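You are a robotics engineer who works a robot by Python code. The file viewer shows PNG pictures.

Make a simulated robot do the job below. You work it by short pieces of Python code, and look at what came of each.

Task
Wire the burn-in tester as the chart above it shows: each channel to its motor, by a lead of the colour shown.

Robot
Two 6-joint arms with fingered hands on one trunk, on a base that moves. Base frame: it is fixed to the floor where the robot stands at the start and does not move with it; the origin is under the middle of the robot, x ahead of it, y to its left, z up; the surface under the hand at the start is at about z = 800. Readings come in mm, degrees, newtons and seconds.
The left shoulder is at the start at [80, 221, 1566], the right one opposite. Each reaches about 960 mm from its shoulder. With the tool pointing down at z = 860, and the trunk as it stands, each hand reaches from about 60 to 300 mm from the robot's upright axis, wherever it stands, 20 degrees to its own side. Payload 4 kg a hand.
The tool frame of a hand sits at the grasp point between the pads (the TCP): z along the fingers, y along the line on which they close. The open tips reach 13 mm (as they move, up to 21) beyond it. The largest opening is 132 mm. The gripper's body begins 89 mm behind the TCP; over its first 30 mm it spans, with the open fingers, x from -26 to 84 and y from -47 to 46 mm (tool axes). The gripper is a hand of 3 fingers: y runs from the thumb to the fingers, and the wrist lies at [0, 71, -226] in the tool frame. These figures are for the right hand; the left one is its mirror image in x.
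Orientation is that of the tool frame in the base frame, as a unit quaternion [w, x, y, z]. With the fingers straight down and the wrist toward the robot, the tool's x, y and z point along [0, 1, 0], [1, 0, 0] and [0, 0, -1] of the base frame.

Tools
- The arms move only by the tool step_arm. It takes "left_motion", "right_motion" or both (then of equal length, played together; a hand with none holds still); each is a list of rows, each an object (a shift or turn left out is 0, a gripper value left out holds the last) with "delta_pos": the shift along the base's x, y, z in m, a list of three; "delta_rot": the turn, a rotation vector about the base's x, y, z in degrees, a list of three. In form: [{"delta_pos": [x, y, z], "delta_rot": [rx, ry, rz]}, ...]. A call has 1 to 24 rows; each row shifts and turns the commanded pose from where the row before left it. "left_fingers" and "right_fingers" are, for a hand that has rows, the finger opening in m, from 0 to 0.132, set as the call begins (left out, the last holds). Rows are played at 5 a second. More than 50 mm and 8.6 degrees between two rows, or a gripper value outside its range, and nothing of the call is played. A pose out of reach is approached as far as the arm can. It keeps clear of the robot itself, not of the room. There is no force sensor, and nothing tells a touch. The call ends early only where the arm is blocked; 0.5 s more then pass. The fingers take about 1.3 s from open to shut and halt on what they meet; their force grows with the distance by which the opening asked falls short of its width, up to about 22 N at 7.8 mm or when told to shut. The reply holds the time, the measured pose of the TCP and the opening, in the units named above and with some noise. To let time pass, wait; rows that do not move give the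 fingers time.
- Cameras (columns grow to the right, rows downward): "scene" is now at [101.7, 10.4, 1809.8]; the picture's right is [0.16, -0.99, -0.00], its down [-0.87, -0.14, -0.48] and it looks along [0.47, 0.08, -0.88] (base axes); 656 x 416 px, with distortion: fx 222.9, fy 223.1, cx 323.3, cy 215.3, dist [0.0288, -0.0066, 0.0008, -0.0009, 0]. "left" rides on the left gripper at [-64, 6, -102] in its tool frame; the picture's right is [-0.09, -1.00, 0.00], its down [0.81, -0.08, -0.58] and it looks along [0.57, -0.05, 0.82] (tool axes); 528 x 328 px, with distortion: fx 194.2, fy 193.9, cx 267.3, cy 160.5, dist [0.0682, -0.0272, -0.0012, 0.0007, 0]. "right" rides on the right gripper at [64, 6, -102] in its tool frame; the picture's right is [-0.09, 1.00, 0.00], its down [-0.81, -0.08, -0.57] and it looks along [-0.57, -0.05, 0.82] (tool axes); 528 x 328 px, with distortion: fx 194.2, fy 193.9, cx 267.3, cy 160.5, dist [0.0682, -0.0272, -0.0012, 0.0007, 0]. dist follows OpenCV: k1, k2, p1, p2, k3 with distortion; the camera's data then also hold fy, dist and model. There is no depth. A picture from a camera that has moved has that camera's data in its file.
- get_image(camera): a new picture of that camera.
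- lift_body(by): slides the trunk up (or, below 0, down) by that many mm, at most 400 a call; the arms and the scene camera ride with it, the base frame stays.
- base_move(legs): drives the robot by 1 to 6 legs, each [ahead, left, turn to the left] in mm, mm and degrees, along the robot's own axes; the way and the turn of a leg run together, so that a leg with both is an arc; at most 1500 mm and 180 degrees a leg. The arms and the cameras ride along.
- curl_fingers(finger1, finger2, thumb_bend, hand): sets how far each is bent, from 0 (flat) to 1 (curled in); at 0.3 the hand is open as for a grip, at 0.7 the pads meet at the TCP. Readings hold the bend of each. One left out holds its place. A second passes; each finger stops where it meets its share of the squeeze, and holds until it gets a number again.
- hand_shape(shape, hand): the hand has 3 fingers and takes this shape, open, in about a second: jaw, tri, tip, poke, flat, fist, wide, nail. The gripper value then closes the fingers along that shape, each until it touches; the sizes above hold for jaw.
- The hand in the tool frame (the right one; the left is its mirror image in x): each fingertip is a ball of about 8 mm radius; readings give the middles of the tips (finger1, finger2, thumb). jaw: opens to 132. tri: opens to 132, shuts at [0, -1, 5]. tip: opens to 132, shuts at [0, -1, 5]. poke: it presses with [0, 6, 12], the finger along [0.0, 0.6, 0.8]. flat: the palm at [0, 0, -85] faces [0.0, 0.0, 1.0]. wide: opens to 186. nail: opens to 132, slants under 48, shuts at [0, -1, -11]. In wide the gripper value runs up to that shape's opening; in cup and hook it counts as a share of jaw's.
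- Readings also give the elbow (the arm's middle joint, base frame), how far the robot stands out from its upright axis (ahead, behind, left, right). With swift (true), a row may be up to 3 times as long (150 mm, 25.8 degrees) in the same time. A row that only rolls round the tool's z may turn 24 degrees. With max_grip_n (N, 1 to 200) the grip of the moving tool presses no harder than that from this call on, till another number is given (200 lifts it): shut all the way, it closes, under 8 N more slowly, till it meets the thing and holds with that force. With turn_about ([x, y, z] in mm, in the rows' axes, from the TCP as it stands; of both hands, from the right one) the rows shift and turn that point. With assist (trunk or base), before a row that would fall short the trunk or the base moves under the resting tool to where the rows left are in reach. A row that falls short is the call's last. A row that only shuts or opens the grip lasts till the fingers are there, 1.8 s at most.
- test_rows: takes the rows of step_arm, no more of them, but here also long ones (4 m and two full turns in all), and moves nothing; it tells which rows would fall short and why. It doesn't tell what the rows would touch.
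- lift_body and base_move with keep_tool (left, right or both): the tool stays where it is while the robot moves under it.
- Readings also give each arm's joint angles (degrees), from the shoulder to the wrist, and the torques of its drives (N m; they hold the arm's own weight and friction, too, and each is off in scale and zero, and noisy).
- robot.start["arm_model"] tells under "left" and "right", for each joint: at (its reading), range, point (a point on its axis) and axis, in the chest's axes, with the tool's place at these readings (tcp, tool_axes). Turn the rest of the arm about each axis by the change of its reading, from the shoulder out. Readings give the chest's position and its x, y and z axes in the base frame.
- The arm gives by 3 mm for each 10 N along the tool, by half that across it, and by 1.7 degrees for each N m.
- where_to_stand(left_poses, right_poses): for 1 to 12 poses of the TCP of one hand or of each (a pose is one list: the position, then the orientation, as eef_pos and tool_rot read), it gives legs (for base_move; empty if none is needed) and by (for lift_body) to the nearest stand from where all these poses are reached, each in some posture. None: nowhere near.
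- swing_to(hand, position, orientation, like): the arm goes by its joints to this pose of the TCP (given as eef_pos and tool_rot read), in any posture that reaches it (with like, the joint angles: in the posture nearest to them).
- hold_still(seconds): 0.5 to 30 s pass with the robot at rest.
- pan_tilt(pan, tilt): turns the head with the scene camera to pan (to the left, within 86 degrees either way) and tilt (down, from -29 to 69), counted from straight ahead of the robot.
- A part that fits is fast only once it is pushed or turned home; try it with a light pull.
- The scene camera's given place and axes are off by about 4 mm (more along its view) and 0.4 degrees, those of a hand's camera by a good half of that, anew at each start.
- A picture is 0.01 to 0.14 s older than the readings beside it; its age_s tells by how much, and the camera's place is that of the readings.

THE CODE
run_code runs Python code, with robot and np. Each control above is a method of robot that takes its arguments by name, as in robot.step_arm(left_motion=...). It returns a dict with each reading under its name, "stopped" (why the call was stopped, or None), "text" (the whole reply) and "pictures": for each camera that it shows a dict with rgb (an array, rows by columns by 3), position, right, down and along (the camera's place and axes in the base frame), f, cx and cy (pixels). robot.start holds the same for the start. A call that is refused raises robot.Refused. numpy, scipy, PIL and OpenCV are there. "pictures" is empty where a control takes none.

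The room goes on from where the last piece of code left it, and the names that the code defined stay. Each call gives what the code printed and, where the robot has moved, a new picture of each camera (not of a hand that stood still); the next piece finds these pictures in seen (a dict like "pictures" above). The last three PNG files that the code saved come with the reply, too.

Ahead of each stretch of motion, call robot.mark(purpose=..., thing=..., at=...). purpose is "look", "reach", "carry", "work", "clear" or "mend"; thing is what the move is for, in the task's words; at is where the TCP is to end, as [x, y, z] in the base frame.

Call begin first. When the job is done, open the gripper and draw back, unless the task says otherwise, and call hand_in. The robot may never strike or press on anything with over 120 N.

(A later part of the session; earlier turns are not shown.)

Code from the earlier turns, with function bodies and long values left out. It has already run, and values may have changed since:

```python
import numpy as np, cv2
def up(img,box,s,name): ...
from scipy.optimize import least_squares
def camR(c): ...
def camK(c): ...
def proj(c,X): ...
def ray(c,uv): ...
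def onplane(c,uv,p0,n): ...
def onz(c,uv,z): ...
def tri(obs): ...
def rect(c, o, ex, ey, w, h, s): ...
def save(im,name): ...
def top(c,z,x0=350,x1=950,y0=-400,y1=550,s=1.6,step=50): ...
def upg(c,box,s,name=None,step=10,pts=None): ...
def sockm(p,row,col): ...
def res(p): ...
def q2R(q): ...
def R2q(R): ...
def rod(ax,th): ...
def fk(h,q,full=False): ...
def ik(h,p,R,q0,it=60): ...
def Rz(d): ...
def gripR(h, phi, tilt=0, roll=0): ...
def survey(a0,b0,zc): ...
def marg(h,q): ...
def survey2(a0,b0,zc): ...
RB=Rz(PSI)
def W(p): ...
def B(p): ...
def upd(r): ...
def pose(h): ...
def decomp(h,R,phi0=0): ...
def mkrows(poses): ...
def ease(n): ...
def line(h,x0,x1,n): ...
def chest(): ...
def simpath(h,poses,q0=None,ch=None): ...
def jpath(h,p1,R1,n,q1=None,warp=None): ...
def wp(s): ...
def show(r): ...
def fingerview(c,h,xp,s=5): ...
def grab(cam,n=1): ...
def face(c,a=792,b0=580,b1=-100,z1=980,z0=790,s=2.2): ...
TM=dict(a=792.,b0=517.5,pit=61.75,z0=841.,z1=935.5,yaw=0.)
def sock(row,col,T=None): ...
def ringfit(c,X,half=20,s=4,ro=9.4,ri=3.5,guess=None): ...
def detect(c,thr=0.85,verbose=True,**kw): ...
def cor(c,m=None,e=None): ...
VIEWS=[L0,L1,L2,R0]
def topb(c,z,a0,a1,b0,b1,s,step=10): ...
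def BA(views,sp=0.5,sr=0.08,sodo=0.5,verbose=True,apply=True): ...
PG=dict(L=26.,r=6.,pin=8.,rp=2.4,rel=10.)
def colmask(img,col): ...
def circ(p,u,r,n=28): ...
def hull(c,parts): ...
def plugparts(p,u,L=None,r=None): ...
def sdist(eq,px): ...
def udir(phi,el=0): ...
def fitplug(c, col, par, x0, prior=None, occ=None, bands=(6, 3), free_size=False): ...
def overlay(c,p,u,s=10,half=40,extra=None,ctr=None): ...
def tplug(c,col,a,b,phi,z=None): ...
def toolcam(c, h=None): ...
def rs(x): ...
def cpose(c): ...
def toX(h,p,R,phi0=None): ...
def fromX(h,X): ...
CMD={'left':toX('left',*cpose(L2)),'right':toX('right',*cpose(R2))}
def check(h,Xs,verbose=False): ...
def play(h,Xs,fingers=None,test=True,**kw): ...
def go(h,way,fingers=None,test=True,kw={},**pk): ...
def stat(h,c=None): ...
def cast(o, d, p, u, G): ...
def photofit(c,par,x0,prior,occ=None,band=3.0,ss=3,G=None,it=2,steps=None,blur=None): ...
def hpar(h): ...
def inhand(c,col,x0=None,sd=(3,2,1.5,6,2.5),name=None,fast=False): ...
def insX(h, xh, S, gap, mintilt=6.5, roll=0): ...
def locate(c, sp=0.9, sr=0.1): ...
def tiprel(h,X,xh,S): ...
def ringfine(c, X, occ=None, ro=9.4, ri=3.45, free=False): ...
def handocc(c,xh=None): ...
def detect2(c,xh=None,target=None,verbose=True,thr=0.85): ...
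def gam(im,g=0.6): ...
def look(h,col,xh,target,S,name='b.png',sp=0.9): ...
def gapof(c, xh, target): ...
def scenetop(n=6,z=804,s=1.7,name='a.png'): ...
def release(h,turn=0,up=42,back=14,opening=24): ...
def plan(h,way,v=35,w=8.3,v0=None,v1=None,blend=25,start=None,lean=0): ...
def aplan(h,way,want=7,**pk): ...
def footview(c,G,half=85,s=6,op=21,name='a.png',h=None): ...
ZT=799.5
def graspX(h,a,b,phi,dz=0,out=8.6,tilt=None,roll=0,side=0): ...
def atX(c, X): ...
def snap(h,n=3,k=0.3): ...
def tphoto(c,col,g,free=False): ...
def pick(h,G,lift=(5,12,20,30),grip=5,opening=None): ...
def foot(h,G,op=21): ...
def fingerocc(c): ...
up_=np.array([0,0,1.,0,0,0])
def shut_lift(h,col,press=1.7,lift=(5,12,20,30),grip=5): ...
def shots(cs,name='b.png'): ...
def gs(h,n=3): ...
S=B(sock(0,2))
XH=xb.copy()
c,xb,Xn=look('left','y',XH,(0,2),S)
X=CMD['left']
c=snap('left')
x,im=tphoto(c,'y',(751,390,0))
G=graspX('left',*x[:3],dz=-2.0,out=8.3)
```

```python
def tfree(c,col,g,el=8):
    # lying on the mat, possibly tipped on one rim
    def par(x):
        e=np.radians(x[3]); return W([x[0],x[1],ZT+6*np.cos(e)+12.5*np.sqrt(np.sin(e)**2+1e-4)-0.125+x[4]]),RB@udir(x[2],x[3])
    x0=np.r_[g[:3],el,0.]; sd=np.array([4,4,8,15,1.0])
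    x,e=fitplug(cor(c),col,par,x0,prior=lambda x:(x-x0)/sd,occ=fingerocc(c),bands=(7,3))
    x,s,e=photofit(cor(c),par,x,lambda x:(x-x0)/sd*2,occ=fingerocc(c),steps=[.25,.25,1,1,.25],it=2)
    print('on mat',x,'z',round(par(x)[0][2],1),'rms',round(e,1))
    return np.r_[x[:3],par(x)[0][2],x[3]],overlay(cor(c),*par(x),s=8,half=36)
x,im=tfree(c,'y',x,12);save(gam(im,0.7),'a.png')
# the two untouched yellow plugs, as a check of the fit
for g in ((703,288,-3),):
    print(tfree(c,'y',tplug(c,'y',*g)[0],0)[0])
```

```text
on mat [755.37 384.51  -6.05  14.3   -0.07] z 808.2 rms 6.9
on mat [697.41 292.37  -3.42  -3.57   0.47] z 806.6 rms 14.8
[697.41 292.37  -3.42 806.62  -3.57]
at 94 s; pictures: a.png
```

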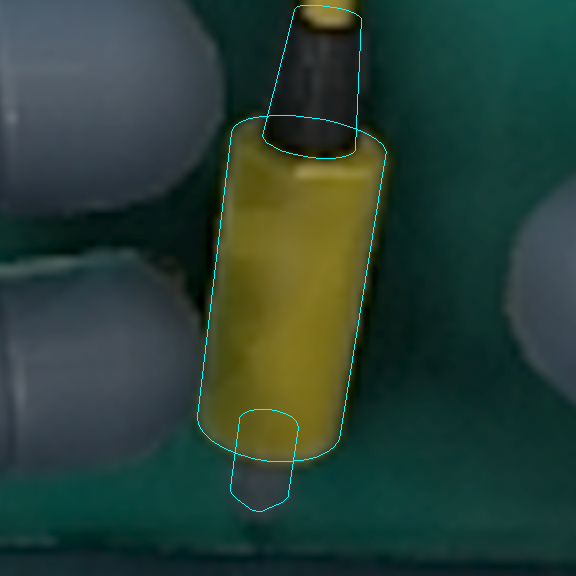

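```python
G=graspX('left',*x[:3],dz=0,out=2,tilt=0)
X=CMD['left'];T=G+up_*19
play('left',[X,X+up_*6,X*0.5+T*0.5+up_*6,T],test=False)
play('left',[T,T,T,T-up_*3,T-up_*6,T-up_*8.5],fingers=0,test=False)
c=gs('left')
G=graspX('left',*x[:3],dz=0,out=8.3);T=CMD['left']
play('left',[T,T+up_*2,(T+G+up_*14)/2+up_*1,G+up_*14],fingers=21,test=False)
c=snap('left');x,im=tfree(c,'y',x,5);save(gam(im,0.7),'a.png')
```

```text
left t=97.0 cmd [753.3 384.1 809.6  -6.1   0.    0. ] read-cmd [-0.6 -2.2 -1.5  0.1  0.3 -0.2] cam-cmd [ 0.65 -0.49 -0.09 -0.03  0.23 -0.15]
   w=0.0 tips=[[-11.7, 4.2, -11.6], [12.4, 2.8, -12.1], [0.3, -2.8, -14.2]] bend=[0.77, 0.77, 0.62] tq=[-1.08, 14.77, -0.15, 2.95, 0.04, -0.09, -0.01]
left t=99.0 cmd [747.5 384.7 813.7  -6.1   3.    0. ] read-cmd [-1.3 -0.1 -1.7 -0.   0.1 -0.2] cam-cmd [-1.23 -0.79 -0.42 -0.07  0.04 -0.2 ]
   w=21.1 tips=[[-11.3, 18.2, -10.6], [11.3, 17.6, -10.9], [-0.6, -20.0, -12.0]] bend=[0.69, 0.7, 0.48] tq=[-1.51, 12.78, 0.25, 3.78, -0.13, 0.07, -0.07]
on mat [754.22 381.02 -12.19  15.37   0.03] z 808.5 rms 5.9
at 100 s; pictures: scene, left, a.png
```

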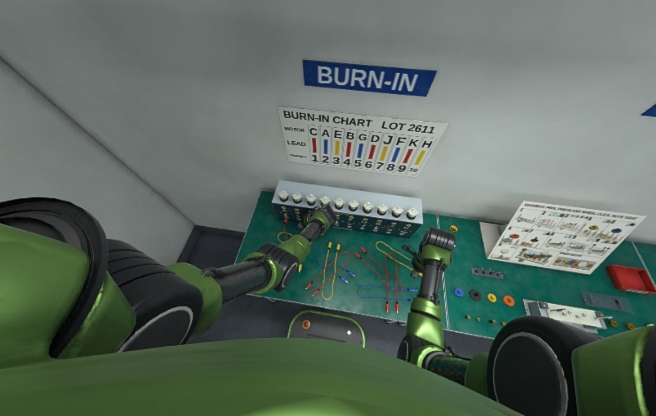

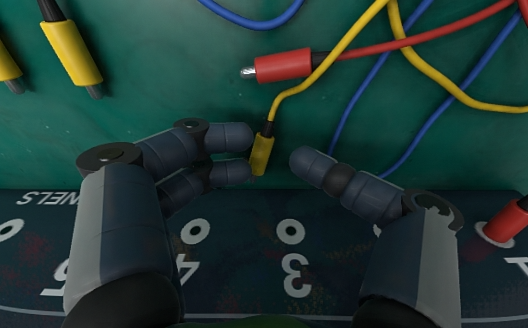

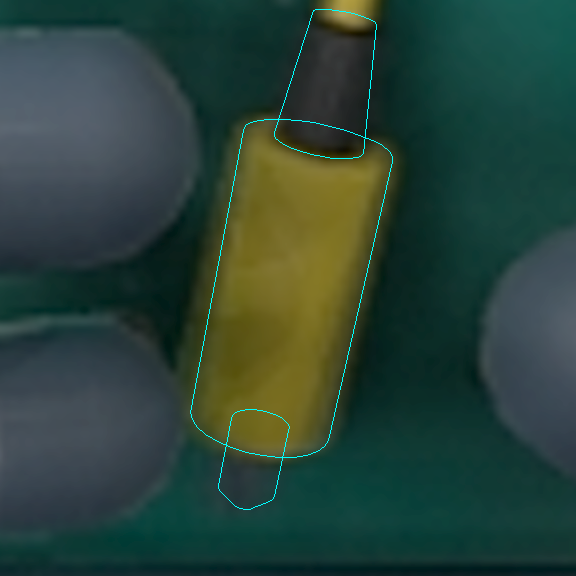

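```python
c=snap('left',k=0);x,im=tfree(c,'y',x,14);save(gam(im,0.7),'a.png')
G=graspX('left',*x[:3],dz=-3.2,out=8.0);G[3]-=3
G=graspX('left',x[0],x[1],x[2]-3,dz=-3.2,out=8.0)
X=CMD['left'];T=G+up_*19
play('left',[X,(X+T)/2+up_*1,T,T],fingers=9,test=False)
c=snap('left',k=0);x2,im=tfree(c,'y',x,14);save(gam(upg(c,(200,100,340,220),7,step=0),0.7),'b.png')
```

```text
left t=99.0 cmd [747.1 384.6 813.5  -6.1   3.   -0.1] read-cmd [-0.9  0.1 -1.5 -0.   0.1 -0.1] cam-cmd [ 0.2  -0.17  0.08 -0.01 -0.02 -0.06]
   w=21.1 tips=[[-11.3, 18.2, -10.6], [11.3, 17.6, -10.9], [-0.6, -20.0, -12.0]] bend=[0.69, 0.7, 0.48] tq=[-1.51, 12.78, 0.25, 3.78, -0.13, 0.07, -0.07]
on mat [752.88 376.74 -19.69  18.25   0.17] z 809.2 rms 7.3
left t=101.3 cmd [745.7 379.1 815.5 -22.7   3.    0. ] read-cmd [-1.1  0.8 -0.7 -0.2  0.2  0.4] cam-cmd [-0.81  0.45 -1.   -0.09 -0.    0.45]
   w=7.5 tips=[[-11.4, 12.8, -9.8], [12.1, 12.0, -10.7], [-0.5, -13.4, -11.8]] bend=[0.72, 0.73, 0.55] tq=[-0.82, 11.63, -0.19, 5.3, -0.1, 0.0, -0.06]
on mat [753.05 376.37 -20.01  19.88   0.24] z 809.5 rms 8.5
at 101 s; pictures: scene, left, a.png, b.png
```

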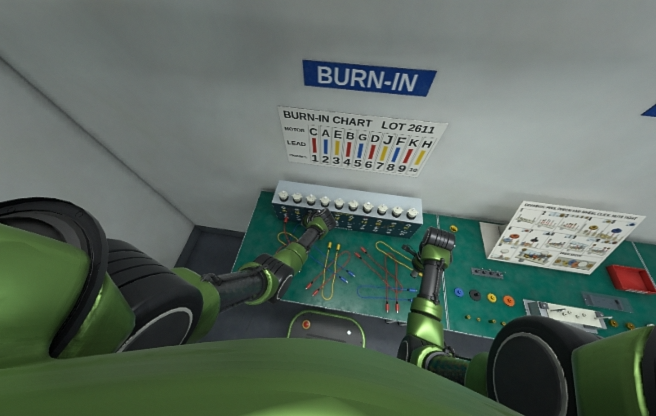

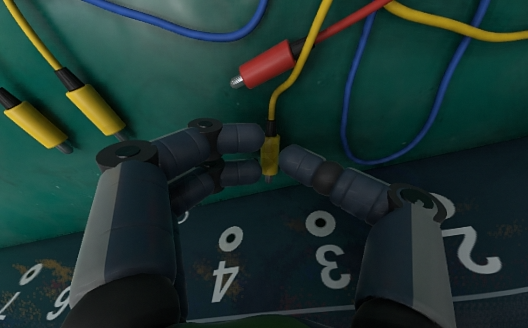

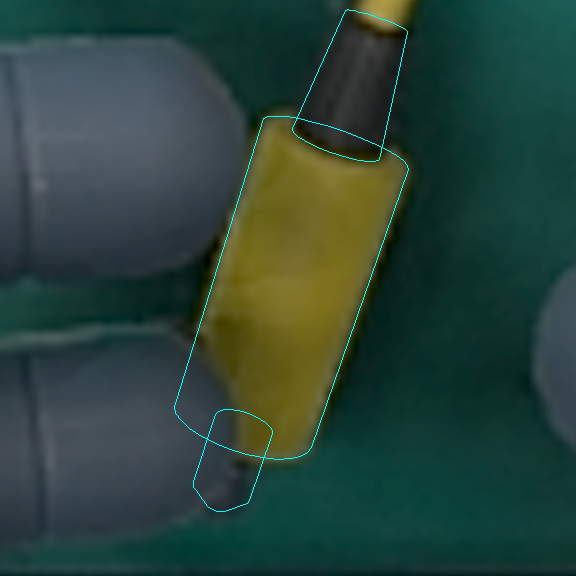

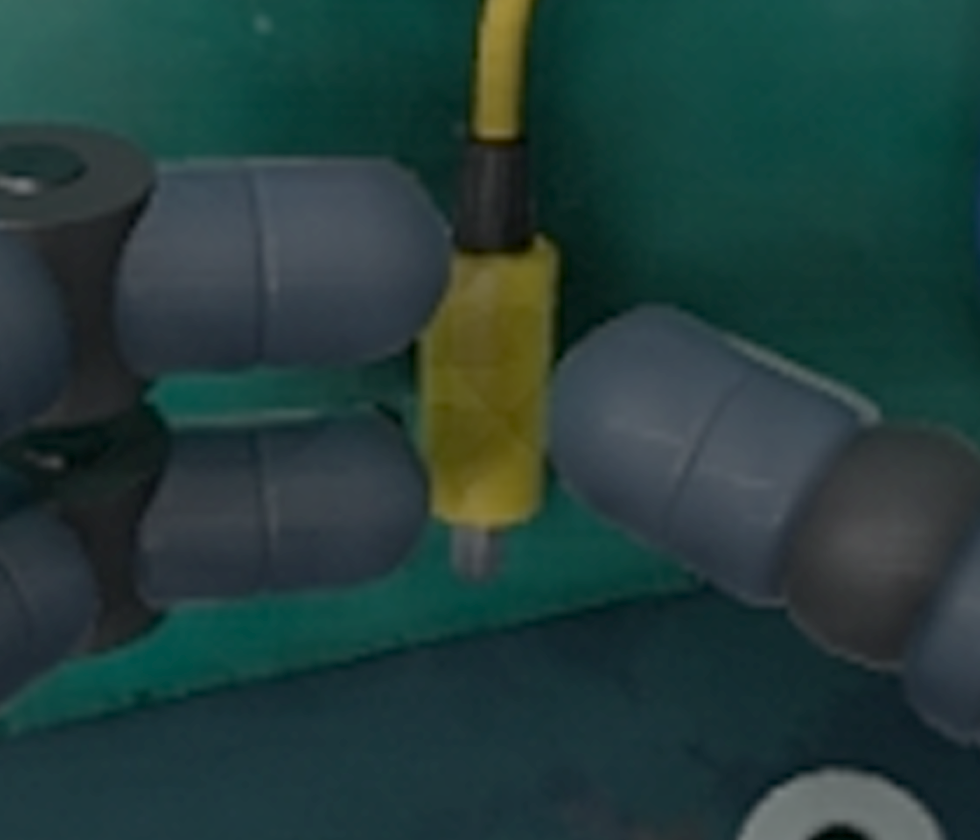

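```python
G=graspX('left',x2[0],x2[1],x2[2]-3,dz=-3.2,out=5.0)
X=CMD['left']
play('left',[X,G+up_*19,G+up_*19,G+up_*18,G+up_*14,G+up_*10,G+up_*6,G+up_*3,G],fingers=7.5,test=False)
c0=gs('left');xh,im=inhand(c0,'y',[7.5,-0.6,-6,-4,0],sd=(3,2,2,6,6));shots((c0,))
```

```text
left t=103.4 cmd [748.6 377.6 796.5 -23.    3.    0. ] read-cmd [-1.2  1.1  3.2  0.1  0.1 -0.3] cam-cmd [ 1.15  0.16  2.82  0.23 -0.01 -0.2 ]
   w=7.1 tips=[[-11.4, 12.8, -9.8], [12.2, 11.4, -11.4], [-0.5, -13.4, -11.8]] bend=[0.73, 0.73, 0.55] tq=[-0.94, 11.56, -0.67, 2.47, 0.42, 0.28, 0.02]
inhand [ 5.29 -0.36 -6.3  -5.63 -0.81] sd [0.26 0.1  0.33 0.3  0.6 ] rms 8.3 sil [ 4.54 -0.08 -6.99 -4.28 -0.15]
at 104 s; pictures: scene, left, b.png
```

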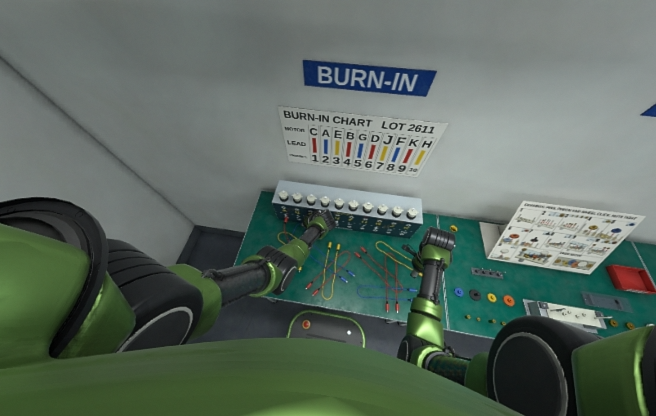

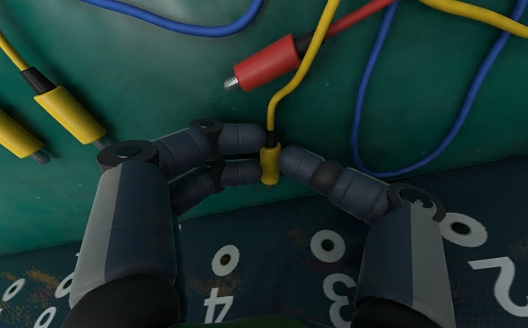

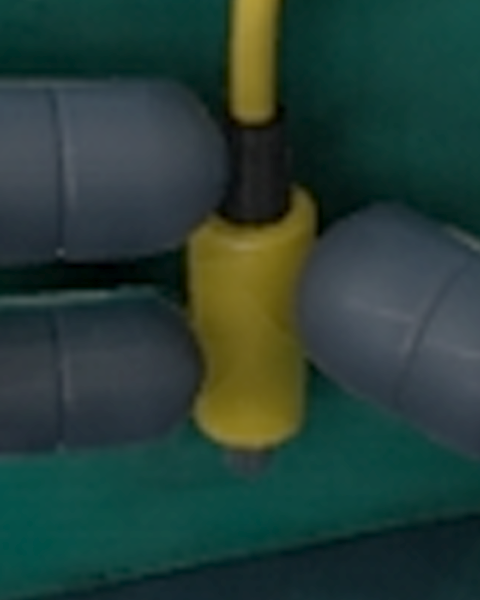

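```python
upd(robot.step_arm(left_motion=[{'delta_pos':[0,0,0]}],left_fingers=0.0,max_grip_n=12))
c1=gs('left');XH,im=inhand(c1,'y',xh,sd=(3,2,2,6,6))
robot.mark(purpose='carry',thing='yellow lead to channel 3',at=W([776,398,832]).round().tolist())
P=insX('left',XH,S,12,mintilt=4.5)
Xs=plan('left',[G+up_*16,P+[-3,-5,-4,-4,0,0],P],v=10,v0=4,v1=4,w=5,blend=12)
play('left',Xs)
c,xb,Xn=look('left','y',XH,(0,2),S,name='a.png');shots((c0,c1,c))
```

```text
left t=104.1 cmd [748.6 377.6 796.5 -23.    3.    0. ] read-cmd [-0.3 -0.5  0.7  0.2 -0.2 -0.3] cam-cmd [ 1.    1.02  1.55  0.17 -0.06 -0.23]
   w=7.5 tips=[[-12.2, 11.0, -11.9], [12.2, 11.4, -11.4], [-0.5, -10.6, -13.8]] bend=[0.74, 0.74, 0.55] tq=[-0.88, 10.92, -0.12, 3.31, 0.14, 0.1, -0.15]
inhand [ 6.43 -0.4  -6.15 -6.04 -1.68] sd [0.17 0.1  0.22 0.33 0.47] rms 7.7 sil [ 5.87 -0.11 -6.74 -5.63 -1.08]
left t=105.8 cmd [755.  397.9 830.7  -5.9   4.5   0. ] read-cmd [-0.  -1.1 -1.  -0.2  0.1 -0.1] cam-cmd [ 0.34  0.39 -0.47 -0.24  0.07 -0.03]
   w=7.4 tips=[[-12.2, 11.0, -11.9], [12.2, 11.4, -11.4], [-0.5, -10.6, -13.8]] bend=[0.74, 0.73, 0.55] tq=[-0.49, 13.67, -0.54, 4.14, -0.22, -0.13, -0.17]
inhand [ 6.   -0.43 -6.27 -6.31 -1.33] sd [0.2  0.1  0.28 0.3  0.48] rms 9.9 sil [ 6.14 -0.38 -6.09 -4.92 -1.62]
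 ring 0 3 0.97 [-0.05 -0.71] r [9.14 3.36] 1.06 0.96
actual-cmd [ 0.69  0.43 -0.06 -0.24  0.08 -0.03] tip [-11.75   0.47  -0.06] [0.18 5.88]
at 106 s; pictures: scene, left, a.png, b.png
```

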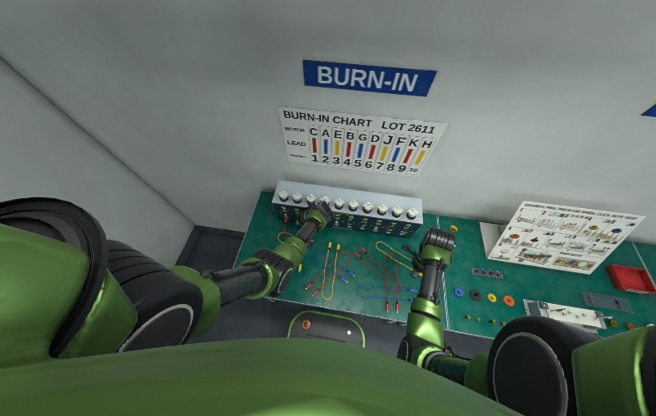

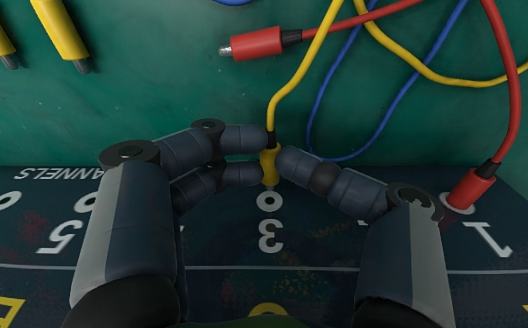

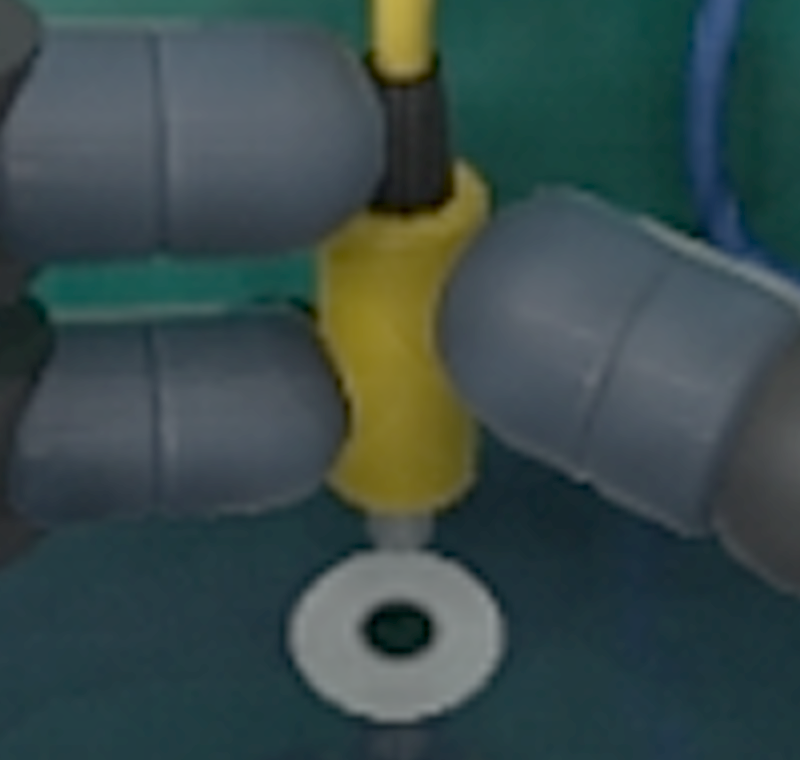

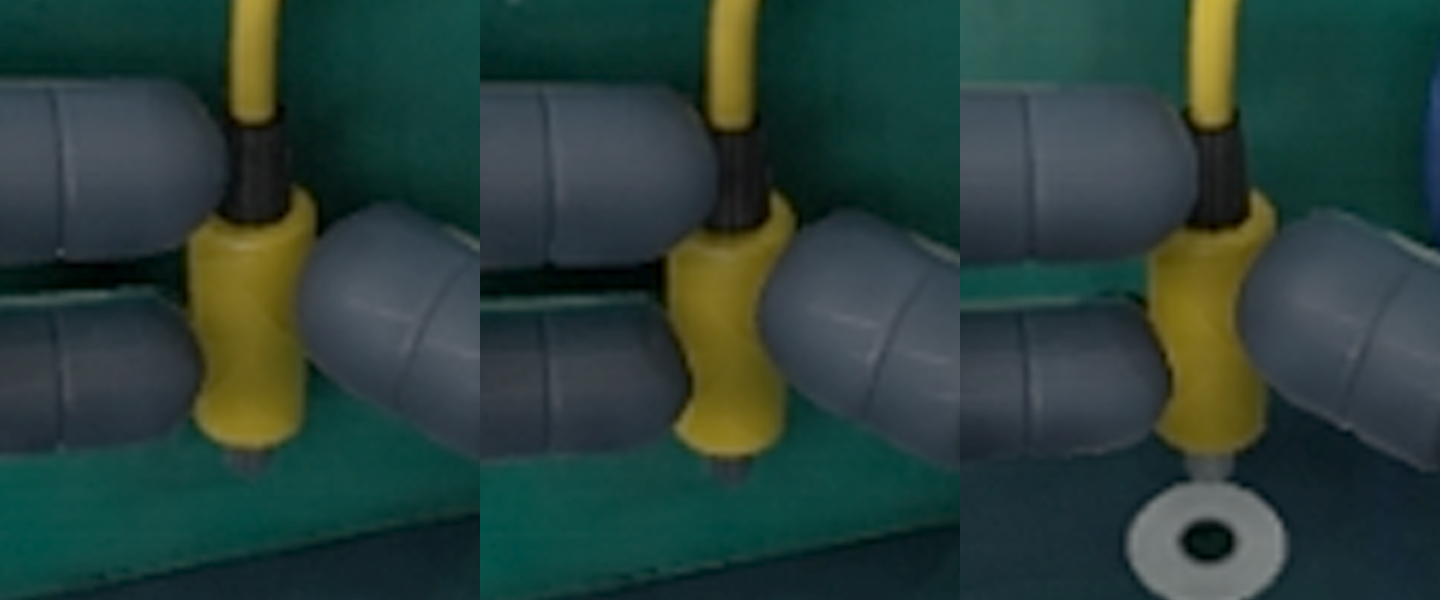

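```python
def insT(h,xh,S,gap,t,dz=0):
    p,u=hpar(h)(xh); tip=p+u*(PG['L']/2+PG['pin']); ax=udir(TM['yaw'])
    f=least_squares(lambda v:[np.arctan2(*(gripR(h,v[0],t,0)@u)[1::-1])-np.radians(TM['yaw'])],[0.]); ph=f.x[0]
    return np.r_[S-ax*gap+[0,0,dz]-gripR(h,ph,t,0)@tip,ph,t,0]
VIEWS.append(c);CMD['left']=Xn;XH=xb.copy()
robot.mark(purpose='work',thing='yellow lead into channel 3',at=W(insT('left',XH,S,-8,5)[:3]).round().tolist())
play('left',[CMD['left']]+[insT('left',XH,S,g,t,dz) for g,t,dz in ((7,2.5,0),(3,1.2,0),(0,1.2,0),(-2.5,1.2,0.2),(-5,1.5,0.5),(-7.5,2,0.8))],test=False)
c,xb,Xn=look('left','y',XH,(0,2),S);g=gapof(c,xb,(0,2))
```

```text
left t=107.6 cmd [774.5 398.  832.7  -6.2   2.    0. ] read-cmd [-5.2 -0.2 -0.9 -0.  -0.3 -0.2] cam-cmd [-4.86 -0.   -1.63  0.06 -0.38 -0.17]
   w=5.9 tips=[[-12.1, 11.7, -10.8], [12.2, 11.4, -11.4], [-0.1, -10.3, -12.8]] bend=[0.73, 0.73, 0.56] tq=[1.08, 18.59, -0.93, 5.76, -0.73, 1.11, 0.45]
inhand [ 3.77  0.22 -5.81 -5.72 -3.27] sd [0.2  0.11 0.28 0.35 0.5 ] rms 10.1 sil [ 4.19 -0.02 -6.25 -5.68 -1.36]
 ring 0 3 0.55 [-0.39 -1.08] r [9.08 3.08] 1.39 0.62
 ring 0 5 0.98 [-0.37 -1.22] r [9.15 3.39] 0.95 1.0
actual-cmd [-4.9   0.36 -0.5   0.07 -0.36 -0.2 ] tip [ 0.34 -0.19  0.29] [-0.38  4.88]
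gap 7.75 lateral -0.09 fit 0.80 seen 0.34
at 108 s; pictures: scene, left, b.png
```

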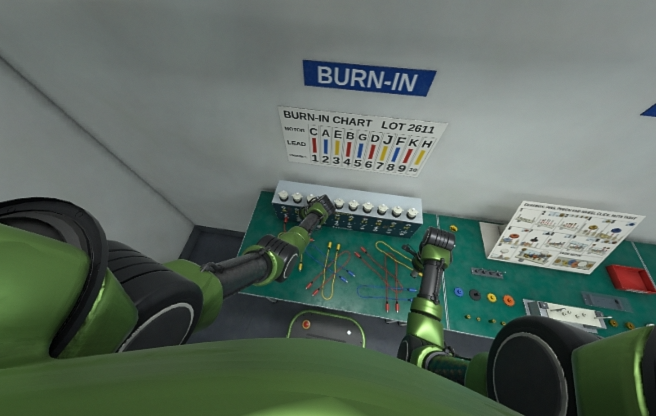

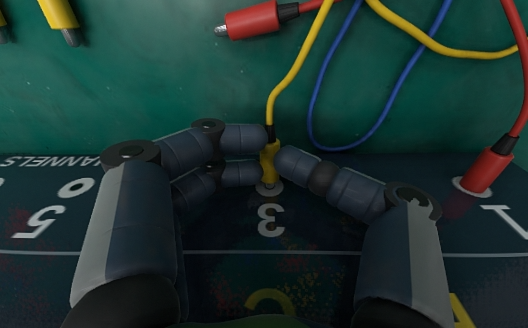

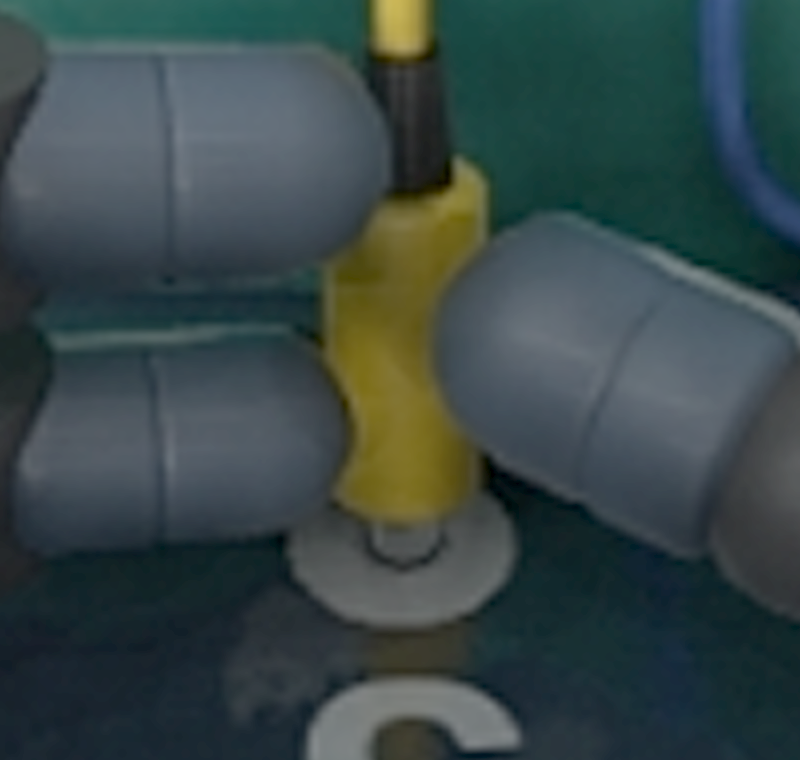

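```python
cjam=c
def locate(c,sp=0.9,sr=0.1):
    X=np.array([sock(r,k) for r,k,u in c['det']]);U=np.array([u for _,_,u in c['det']])
    f=least_squares(lambda e:np.r_[((proj(cor(c,None,e),X)-U)/0.2).ravel(),e/np.array([sp]*3+[sr]*3)],np.zeros(6),loss='soft_l1',f_scale=2)
    cc=cor(c,None,f.x); tc=toolcam(c); R=camR(cc).T@camR(tc); p=cc['position']-R@tc['position']
    return toX(c['name'],p,R,CMD[c['name']][3]),cc
for q in (c0,c1):
    q['det']=detect2(q);Xq,cc=locate(q)
    xq,im=inhand(q,'y',[6,-0.4,-6.5,-6,-1],sd=(8,8,8,15,15))
    p,u=hpar('left')(xq);R=gripR('left',*Xq[3:]);el=np.degrees(np.arcsin((R@u)[2]))
    print('TCP',Xq,'plug centre',Xq[:3]+R@p,'pitch',el,'expected z',ZT+6+12.5*np.sin(np.radians(abs(el))))
xq,im=inhand(cjam,'y',xb,sd=(8,8,8,15,15))
Xq,cc=locate(cjam);print(tiprel('left',Xq,xq,S))
tc=toolcam(cjam);m=proj(cc,W(S))
save(gam(np.hstack([upg(cjam,(m[0]-22,m[1]-30,m[0]+22,m[1]+25),16,step=0),overlay(tc,*hpar('left')(xq),s=16,half=27.5,ctr=m-[0,2.5])]),0.5),'a.png')
```

```text
ring 0 2 0.85 [-0.15  0.24] r [9.08 3.46] 1.89 1.0
 ring 0 3 0.96 [-0.14  0.31] r [9.13 3.42] 1.05 1.0
 ring 0 4 0.96 [0.23 0.31] r [9.04 3.37] 1.08 1.0
 ring 0 7 0.95 [1.77 0.42] r [9.03 3.24] 1.15 1.0
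inhand [ 4.99 -0.36 -6.66 -5.75 -0.42] sd [0.26 0.11 0.32 0.3  0.58] rms 8.5 sil [ 2.6   0.16 -9.55 -4.02  2.38]
TCP [749.38 377.88 799.26 -22.88   2.99  -0.23] plug centre [753.8  376.43 806.18] pitch 3.371010059798359 expected z 806.235016083672
 ring 0 2 0.92 [0.85 0.28] r [9.12 3.46] 1.59 1.0
 ring 0 3 0.95 [0.92 0.3 ] r [9.13 3.4 ] 1.08 1.0
 ring 0 4 0.96 [1.27 0.34] r [9.03 3.38] 1.19 1.0
 ring 0 7 0.96 [2.3  0.31] r [9.01 3.28] 1.05 1.0
inhand [ 5.17 -0.25 -7.75 -5.99  0.01] sd [0.33 0.11 0.38 0.32 0.56] rms 7.8 sil [ 3.65  0.1  -9.39 -4.86  0.09]
TCP [749.25 377.68 797.97 -22.9    2.94  -0.26] plug centre [753.75 376.1  805.98] pitch 2.891007827396818 expected z 806.1304524677925
inhand [ 3.88  0.24 -5.61 -5.34 -4.8 ] sd [0.22 0.11 0.34 0.35 0.61] rms 9.5 sil [ 4.66 -0.03 -5.48 -5.52 -3.95]
(array([ 0.39, -0.35,  0.64]), array([-0.75,  6.41]))
at 108 s; pictures: a.png
```

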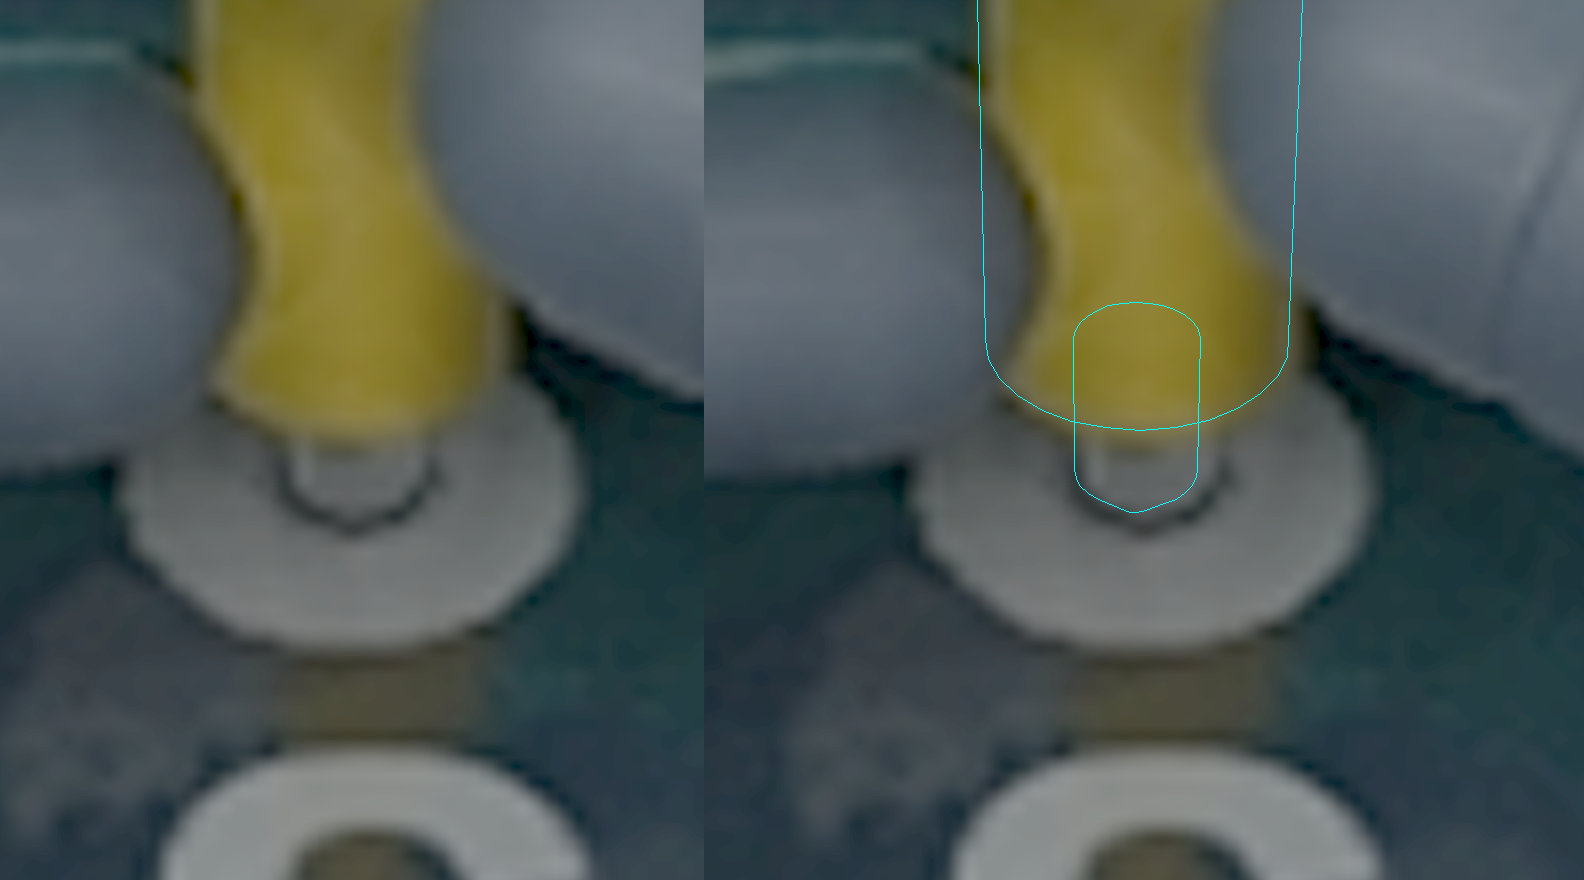

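```python
def inhand(c,col,x0=None,sd=(6,4,3,10,8),name=None,it=3,quiet=False):
    h=c['name'];tc=toolcam(c);par=hpar(h)
    x0=np.array(x0,float); sd=np.array(sd,float); occ=fingerocc(c)
    x1,e=fitplug(tc,col,par,x0,prior=lambda x:(x-x0)/np.array([3,2,1.5,6,2.5])*np.array([.5,.5,3,.5,3]),occ=occ,bands=(7,3))
    x,s,e=photofit(tc,par,x1,lambda x:(x-x0)/sd*2,occ=occ,steps=[.25,.25,.25,1,1],ss=3,it=it)
    im=overlay(tc,*par(x),s=9,half=40)
    if not quiet: print('inhand',x,'sd',s,'rms',round(e,1))
    if name: save(im,name)
    return x,im
X=CMD['left']
play('left',[X,X+[-0.3,0,1.2,0,0.5,0],X+[-0.5,0,2.4,0,1.0,0],X+[-0.5,0,3.4,0,1.5,0]],test=False)
c,xb,Xn=look('left','y',xq,(0,2),S);g=gapof(c,xb,(0,2))
```

```text
left t=108.8 cmd [774.  398.  836.1  -6.2   3.5   0. ] read-cmd [-6.   0.6 -1.2 -0.  -0.3 -0.1] cam-cmd [-2.83  0.89 -1.01 -0.03 -0.35 -0.19]
   w=5.4 tips=[[-11.1, 9.7, -10.4], [12.2, 11.4, -11.4], [0.5, -10.0, -14.3]] bend=[0.74, 0.73, 0.57] tq=[-0.29, 18.78, -0.42, 6.35, -0.89, 0.9, 0.51]
inhand [ 3.44 -0.09 -5.08 -4.55  1.23] sd [0.23 0.14 0.33 0.39 0.55] rms 8.2
 ring 0 5 0.98 [1.42 0.43] r [9.05 3.37] 0.83 1.0
actual-cmd [-3.38  0.31 -0.85 -0.06 -0.36 -0.21] tip [ 1.   -0.37  1.62] [-1.7   1.89]
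gap 5.84 lateral -0.14 fit 1.04 seen 0.17
at 109 s; pictures: scene, left, b.png
```

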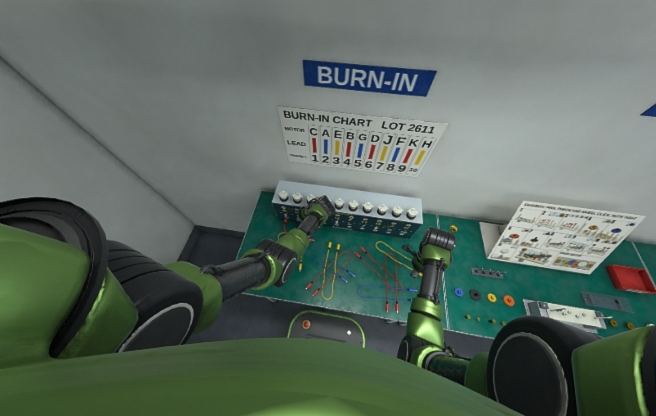

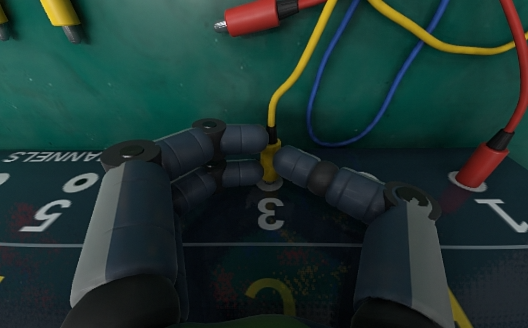

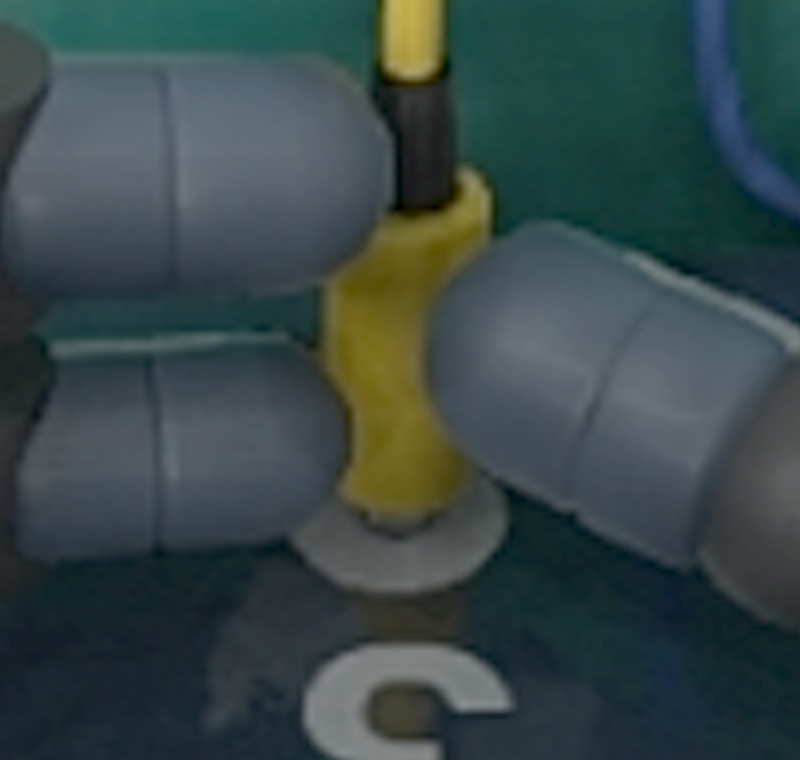

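```python
X=CMD['left']
play('left',[X,X+[0,0,-0.4,0,0.3,0],X+[1.5,0,-0.6,0,0.8,0],X+[3.2,0,-0.6,0,1.5,0]],fingers=0,test=False,max_grip_n=19)
c,xb,Xn=look('left','y',xb,(0,2),S);g=gapof(c,xb,(0,2))
```

```text
left t=110.2 cmd [777.2 398.  835.5  -6.2   5.    0. ] read-cmd [-6.5  0.1 -2.6  0.3 -0.5 -0.1] cam-cmd [-5.72  0.3  -1.59  0.33 -0.55 -0.01]
   w=3.8 tips=[[-11.1, 9.7, -10.4], [11.2, 11.3, -9.9], [-0.3, -9.3, -13.4]] bend=[0.74, 0.73, 0.57] tq=[0.78, 21.21, -0.01, 7.82, -1.0, 1.87, 0.81]
inhand [ 4.17 -0.33 -3.97 -3.73 -0.63] sd [0.17 0.1  0.24 0.3  0.55] rms 8.5
 ring 0 5 0.98 [ 0.04 -0.68] r [9.13 3.38] 0.88 1.0
actual-cmd [-5.56  0.04 -1.11  0.33 -0.53 -0.02] tip [ 2.65 -0.61  0.93] [-2.13  5.09]
gap 5.20 lateral 0.19 fit 1.05 seen 0.23
at 110 s; pictures: scene, b.png
```

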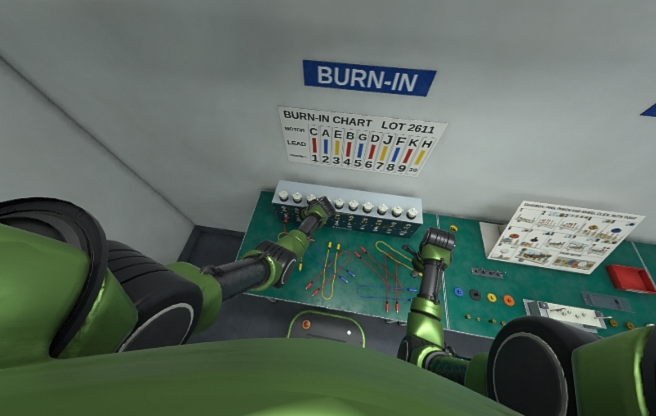

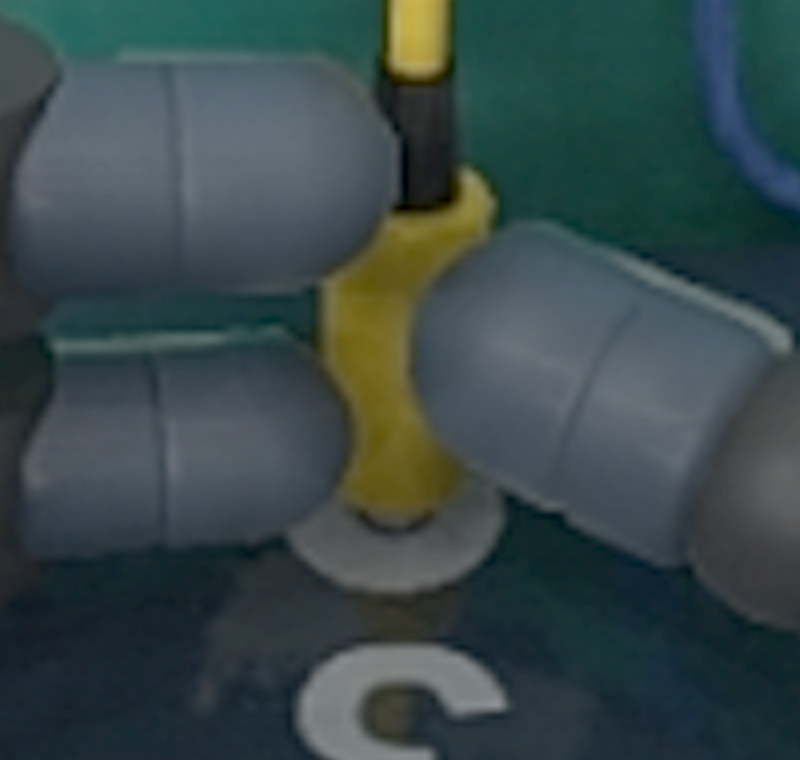

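```python
X=CMD['left']
D=np.array([0,-1.0,1.7,2.2,-1.3,0])
play('left',[X,X+D*0.35,X+D*0.7,X+D],test=False)
c,xb,Xn=look('left','y',xb,(0,2),S);g=gapof(c,xb,(0,2))
```

```text
left t=111.3 cmd [777.2 397.  837.2  -4.    3.7   0. ] read-cmd [-4.3  0.4 -1.   0.2 -0.2 -0.1] cam-cmd [-3.37 -0.05 -1.37  0.17 -0.12 -0.04]
   w=3.5 tips=[[-12.0, 9.0, -11.1], [12.4, 9.2, -9.7], [-0.3, -9.3, -13.4]] bend=[0.74, 0.73, 0.57] tq=[-1.24, 20.05, -0.83, 6.82, -0.56, 0.95, 0.61]
inhand [ 4.95 -0.66 -2.87 -3.17 -0.18] sd [0.19 0.16 0.29 0.49 0.67] rms 8.7
 ring 0 5 0.98 [-0.4  -0.34] r [9.13 3.43] 0.96 1.0
actual-cmd [-3.16  0.04 -1.28  0.17 -0.12 -0.04] tip [ 6.03 -0.68  0.88] [-0.65  3.76]
gap 1.47 lateral 0.13 fit 1.64 seen 0.11
at 111 s; pictures: scene, b.png
```

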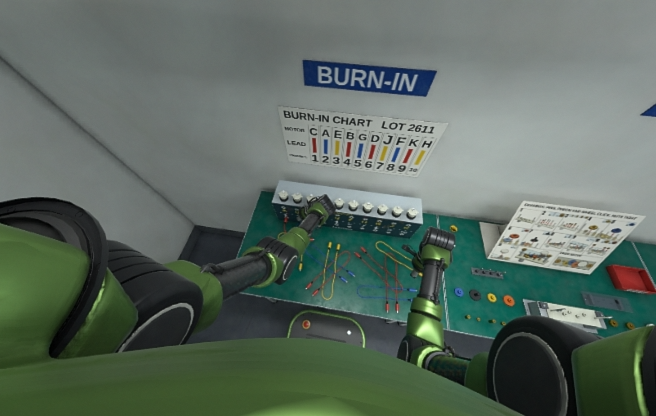

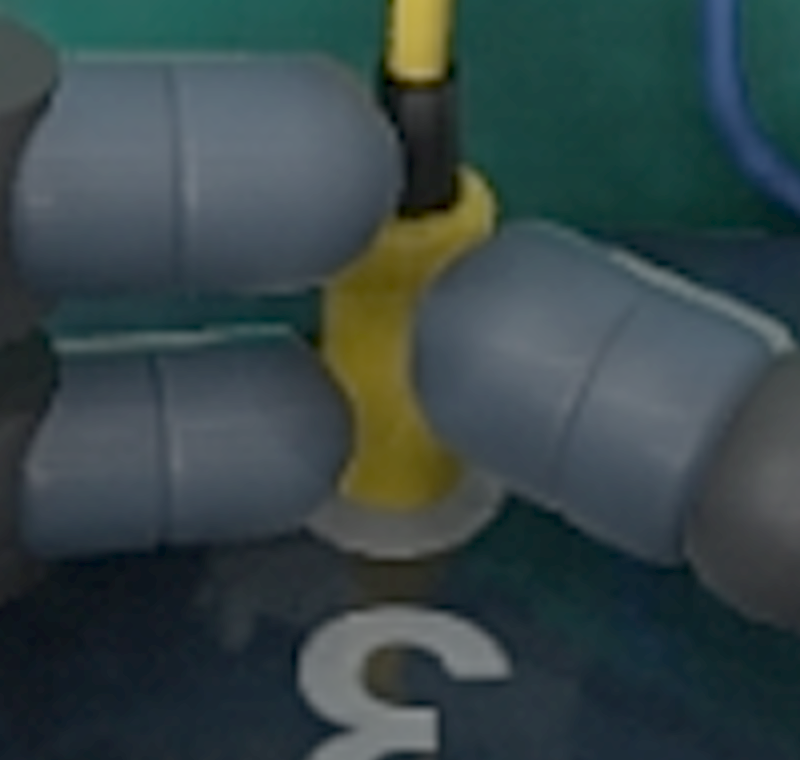

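```python
off=CMD['left']-Xn; off[:]=0; off[2]=0.0
XH=np.array([8.2,-0.6,-7.0,-4.7,5.0])
X=CMD['left'];Y=X.copy();Y[:3]=Xn[:3]+[-0.8,0,0.3]
play('left',[X,Y],test=False)
T=insT('left',XH,S,-6.3,5)
play('left',[Y,Y,Y,(Y+T)/2,T],fingers=18,test=False)
c,xb,Xn=look('left','y',XH,(0,2),S);g=gapof(c,xb,(0,2))
```

```text
left t=114.3 cmd [771.5 397.8 831.8  -4.6   5.    0. ] read-cmd [-2.2 -0.   0.5  0.3 -0.2 -0.4] cam-cmd [-1.33 -1.32 -0.23  0.26 -0.18 -0.31]
   w=18.3 tips=[[-12.8, 16.9, -10.9], [12.0, 16.6, -11.3], [0.1, -17.4, -12.1]] bend=[0.7, 0.7, 0.49] tq=[-0.85, 13.85, -0.54, 4.14, -0.16, 0.12, -0.15]
inhand [ 9.02 -0.96 -4.51 -4.85  0.24] sd [0.19 0.07 0.25 0.26 0.52] rms 8.4
 ring 0 3 0.63 [-0.88 -1.13] r [9.18 3.45] 1.64 0.5
actual-cmd [-0.78 -0.45  0.36  0.28 -0.16 -0.3 ] tip [ 6.53  0.08 -0.45] [0.6  4.56]
gap 2.53 lateral 0.00 fit 1.30 seen 0.38
at 114 s; pictures: scene, left, b.png
```

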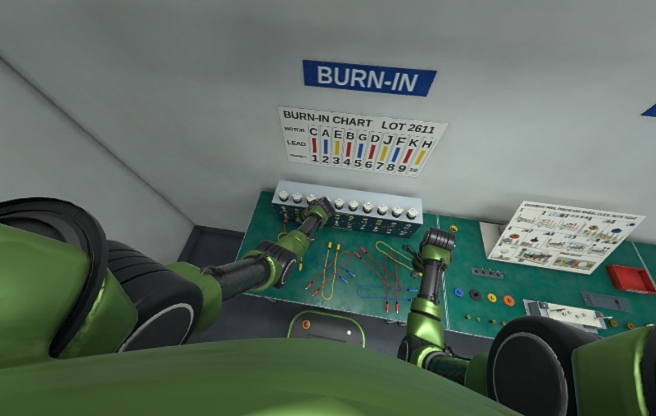

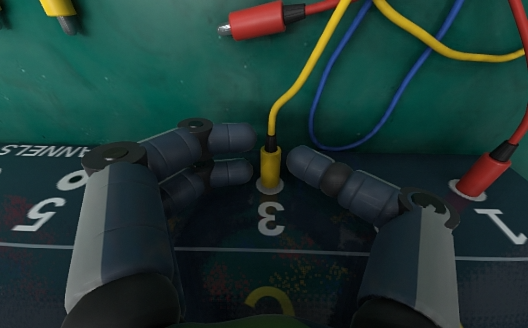

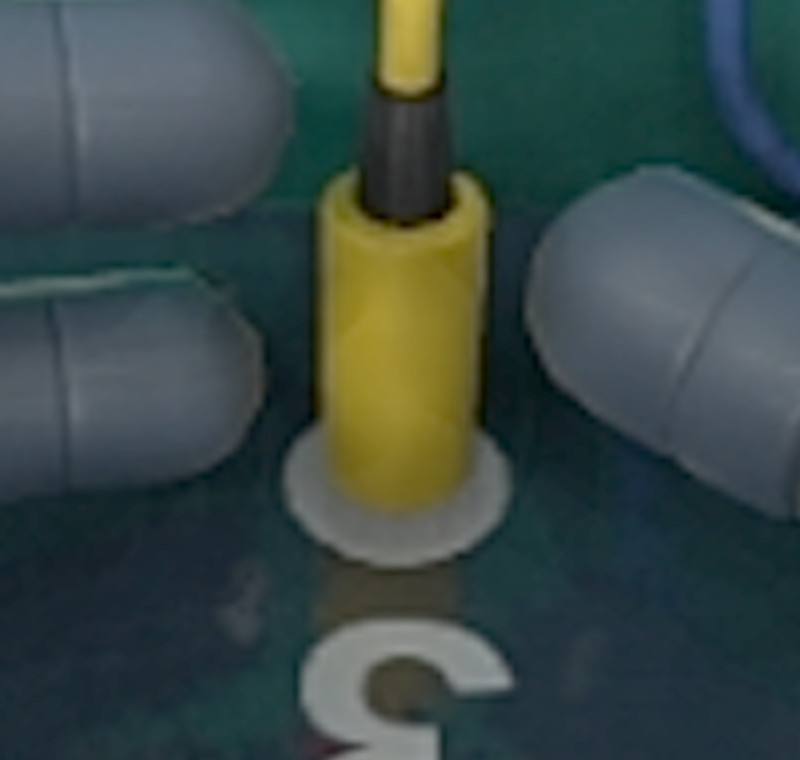

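```python
VIEWS.append(c);CMD['left']=Xn
X=CMD['left'];Y=X+[0.8,0.3,-2.2,0,0,0]
play('left',[X,Y],test=False)
upd(robot.step_arm(left_motion=[{'delta_pos':[0,0,0]}],left_fingers=0.0,max_grip_n=14))
play('left',[Y,Y+[1,0,1.5,0,0,0],Y+[3.5,0,2.7,0,0,0],Y+[6,0,3.1,0,0,0],Y+[8.5,0,3.4,0,0,0]],test=False)
c,xb,Xn=look('left','y',XH,(0,2),S);g=gapof(c,xb,(0,2))
```

```text
left t=117.3 cmd [780.  397.6 833.4  -4.3   4.8  -0.3] read-cmd [-7.5  0.1 -2.5  0.1 -0.1  0.1] cam-cmd [-5.74  1.54 -3.82  0.03 -0.14  0.21]
   w=5.0 tips=[[-11.7, 9.8, -11.4], [12.8, 10.9, -9.8], [-0.7, -11.1, -12.9]] bend=[0.74, 0.73, 0.56] tq=[0.45, 23.36, -0.4, 7.7, -1.25, 2.12, 1.09]
inhand [ 7.34  0.07 -6.07 -3.73  2.18] sd [0.31 0.13 0.38 0.41 0.65] rms 8.5
 ring 0 5 0.98 [ 0.66 -1.71] r [9.1  3.43] 0.87 1.0
actual-cmd [-5.53  0.62 -2.42  0.02 -0.11  0.17] tip [ 8.48 -0.3  -0.98] [-0.54  2.53]
gap 0.85 lateral 0.49 fit 1.50 seen 0.27
at 117 s; pictures: scene, left, b.png
```

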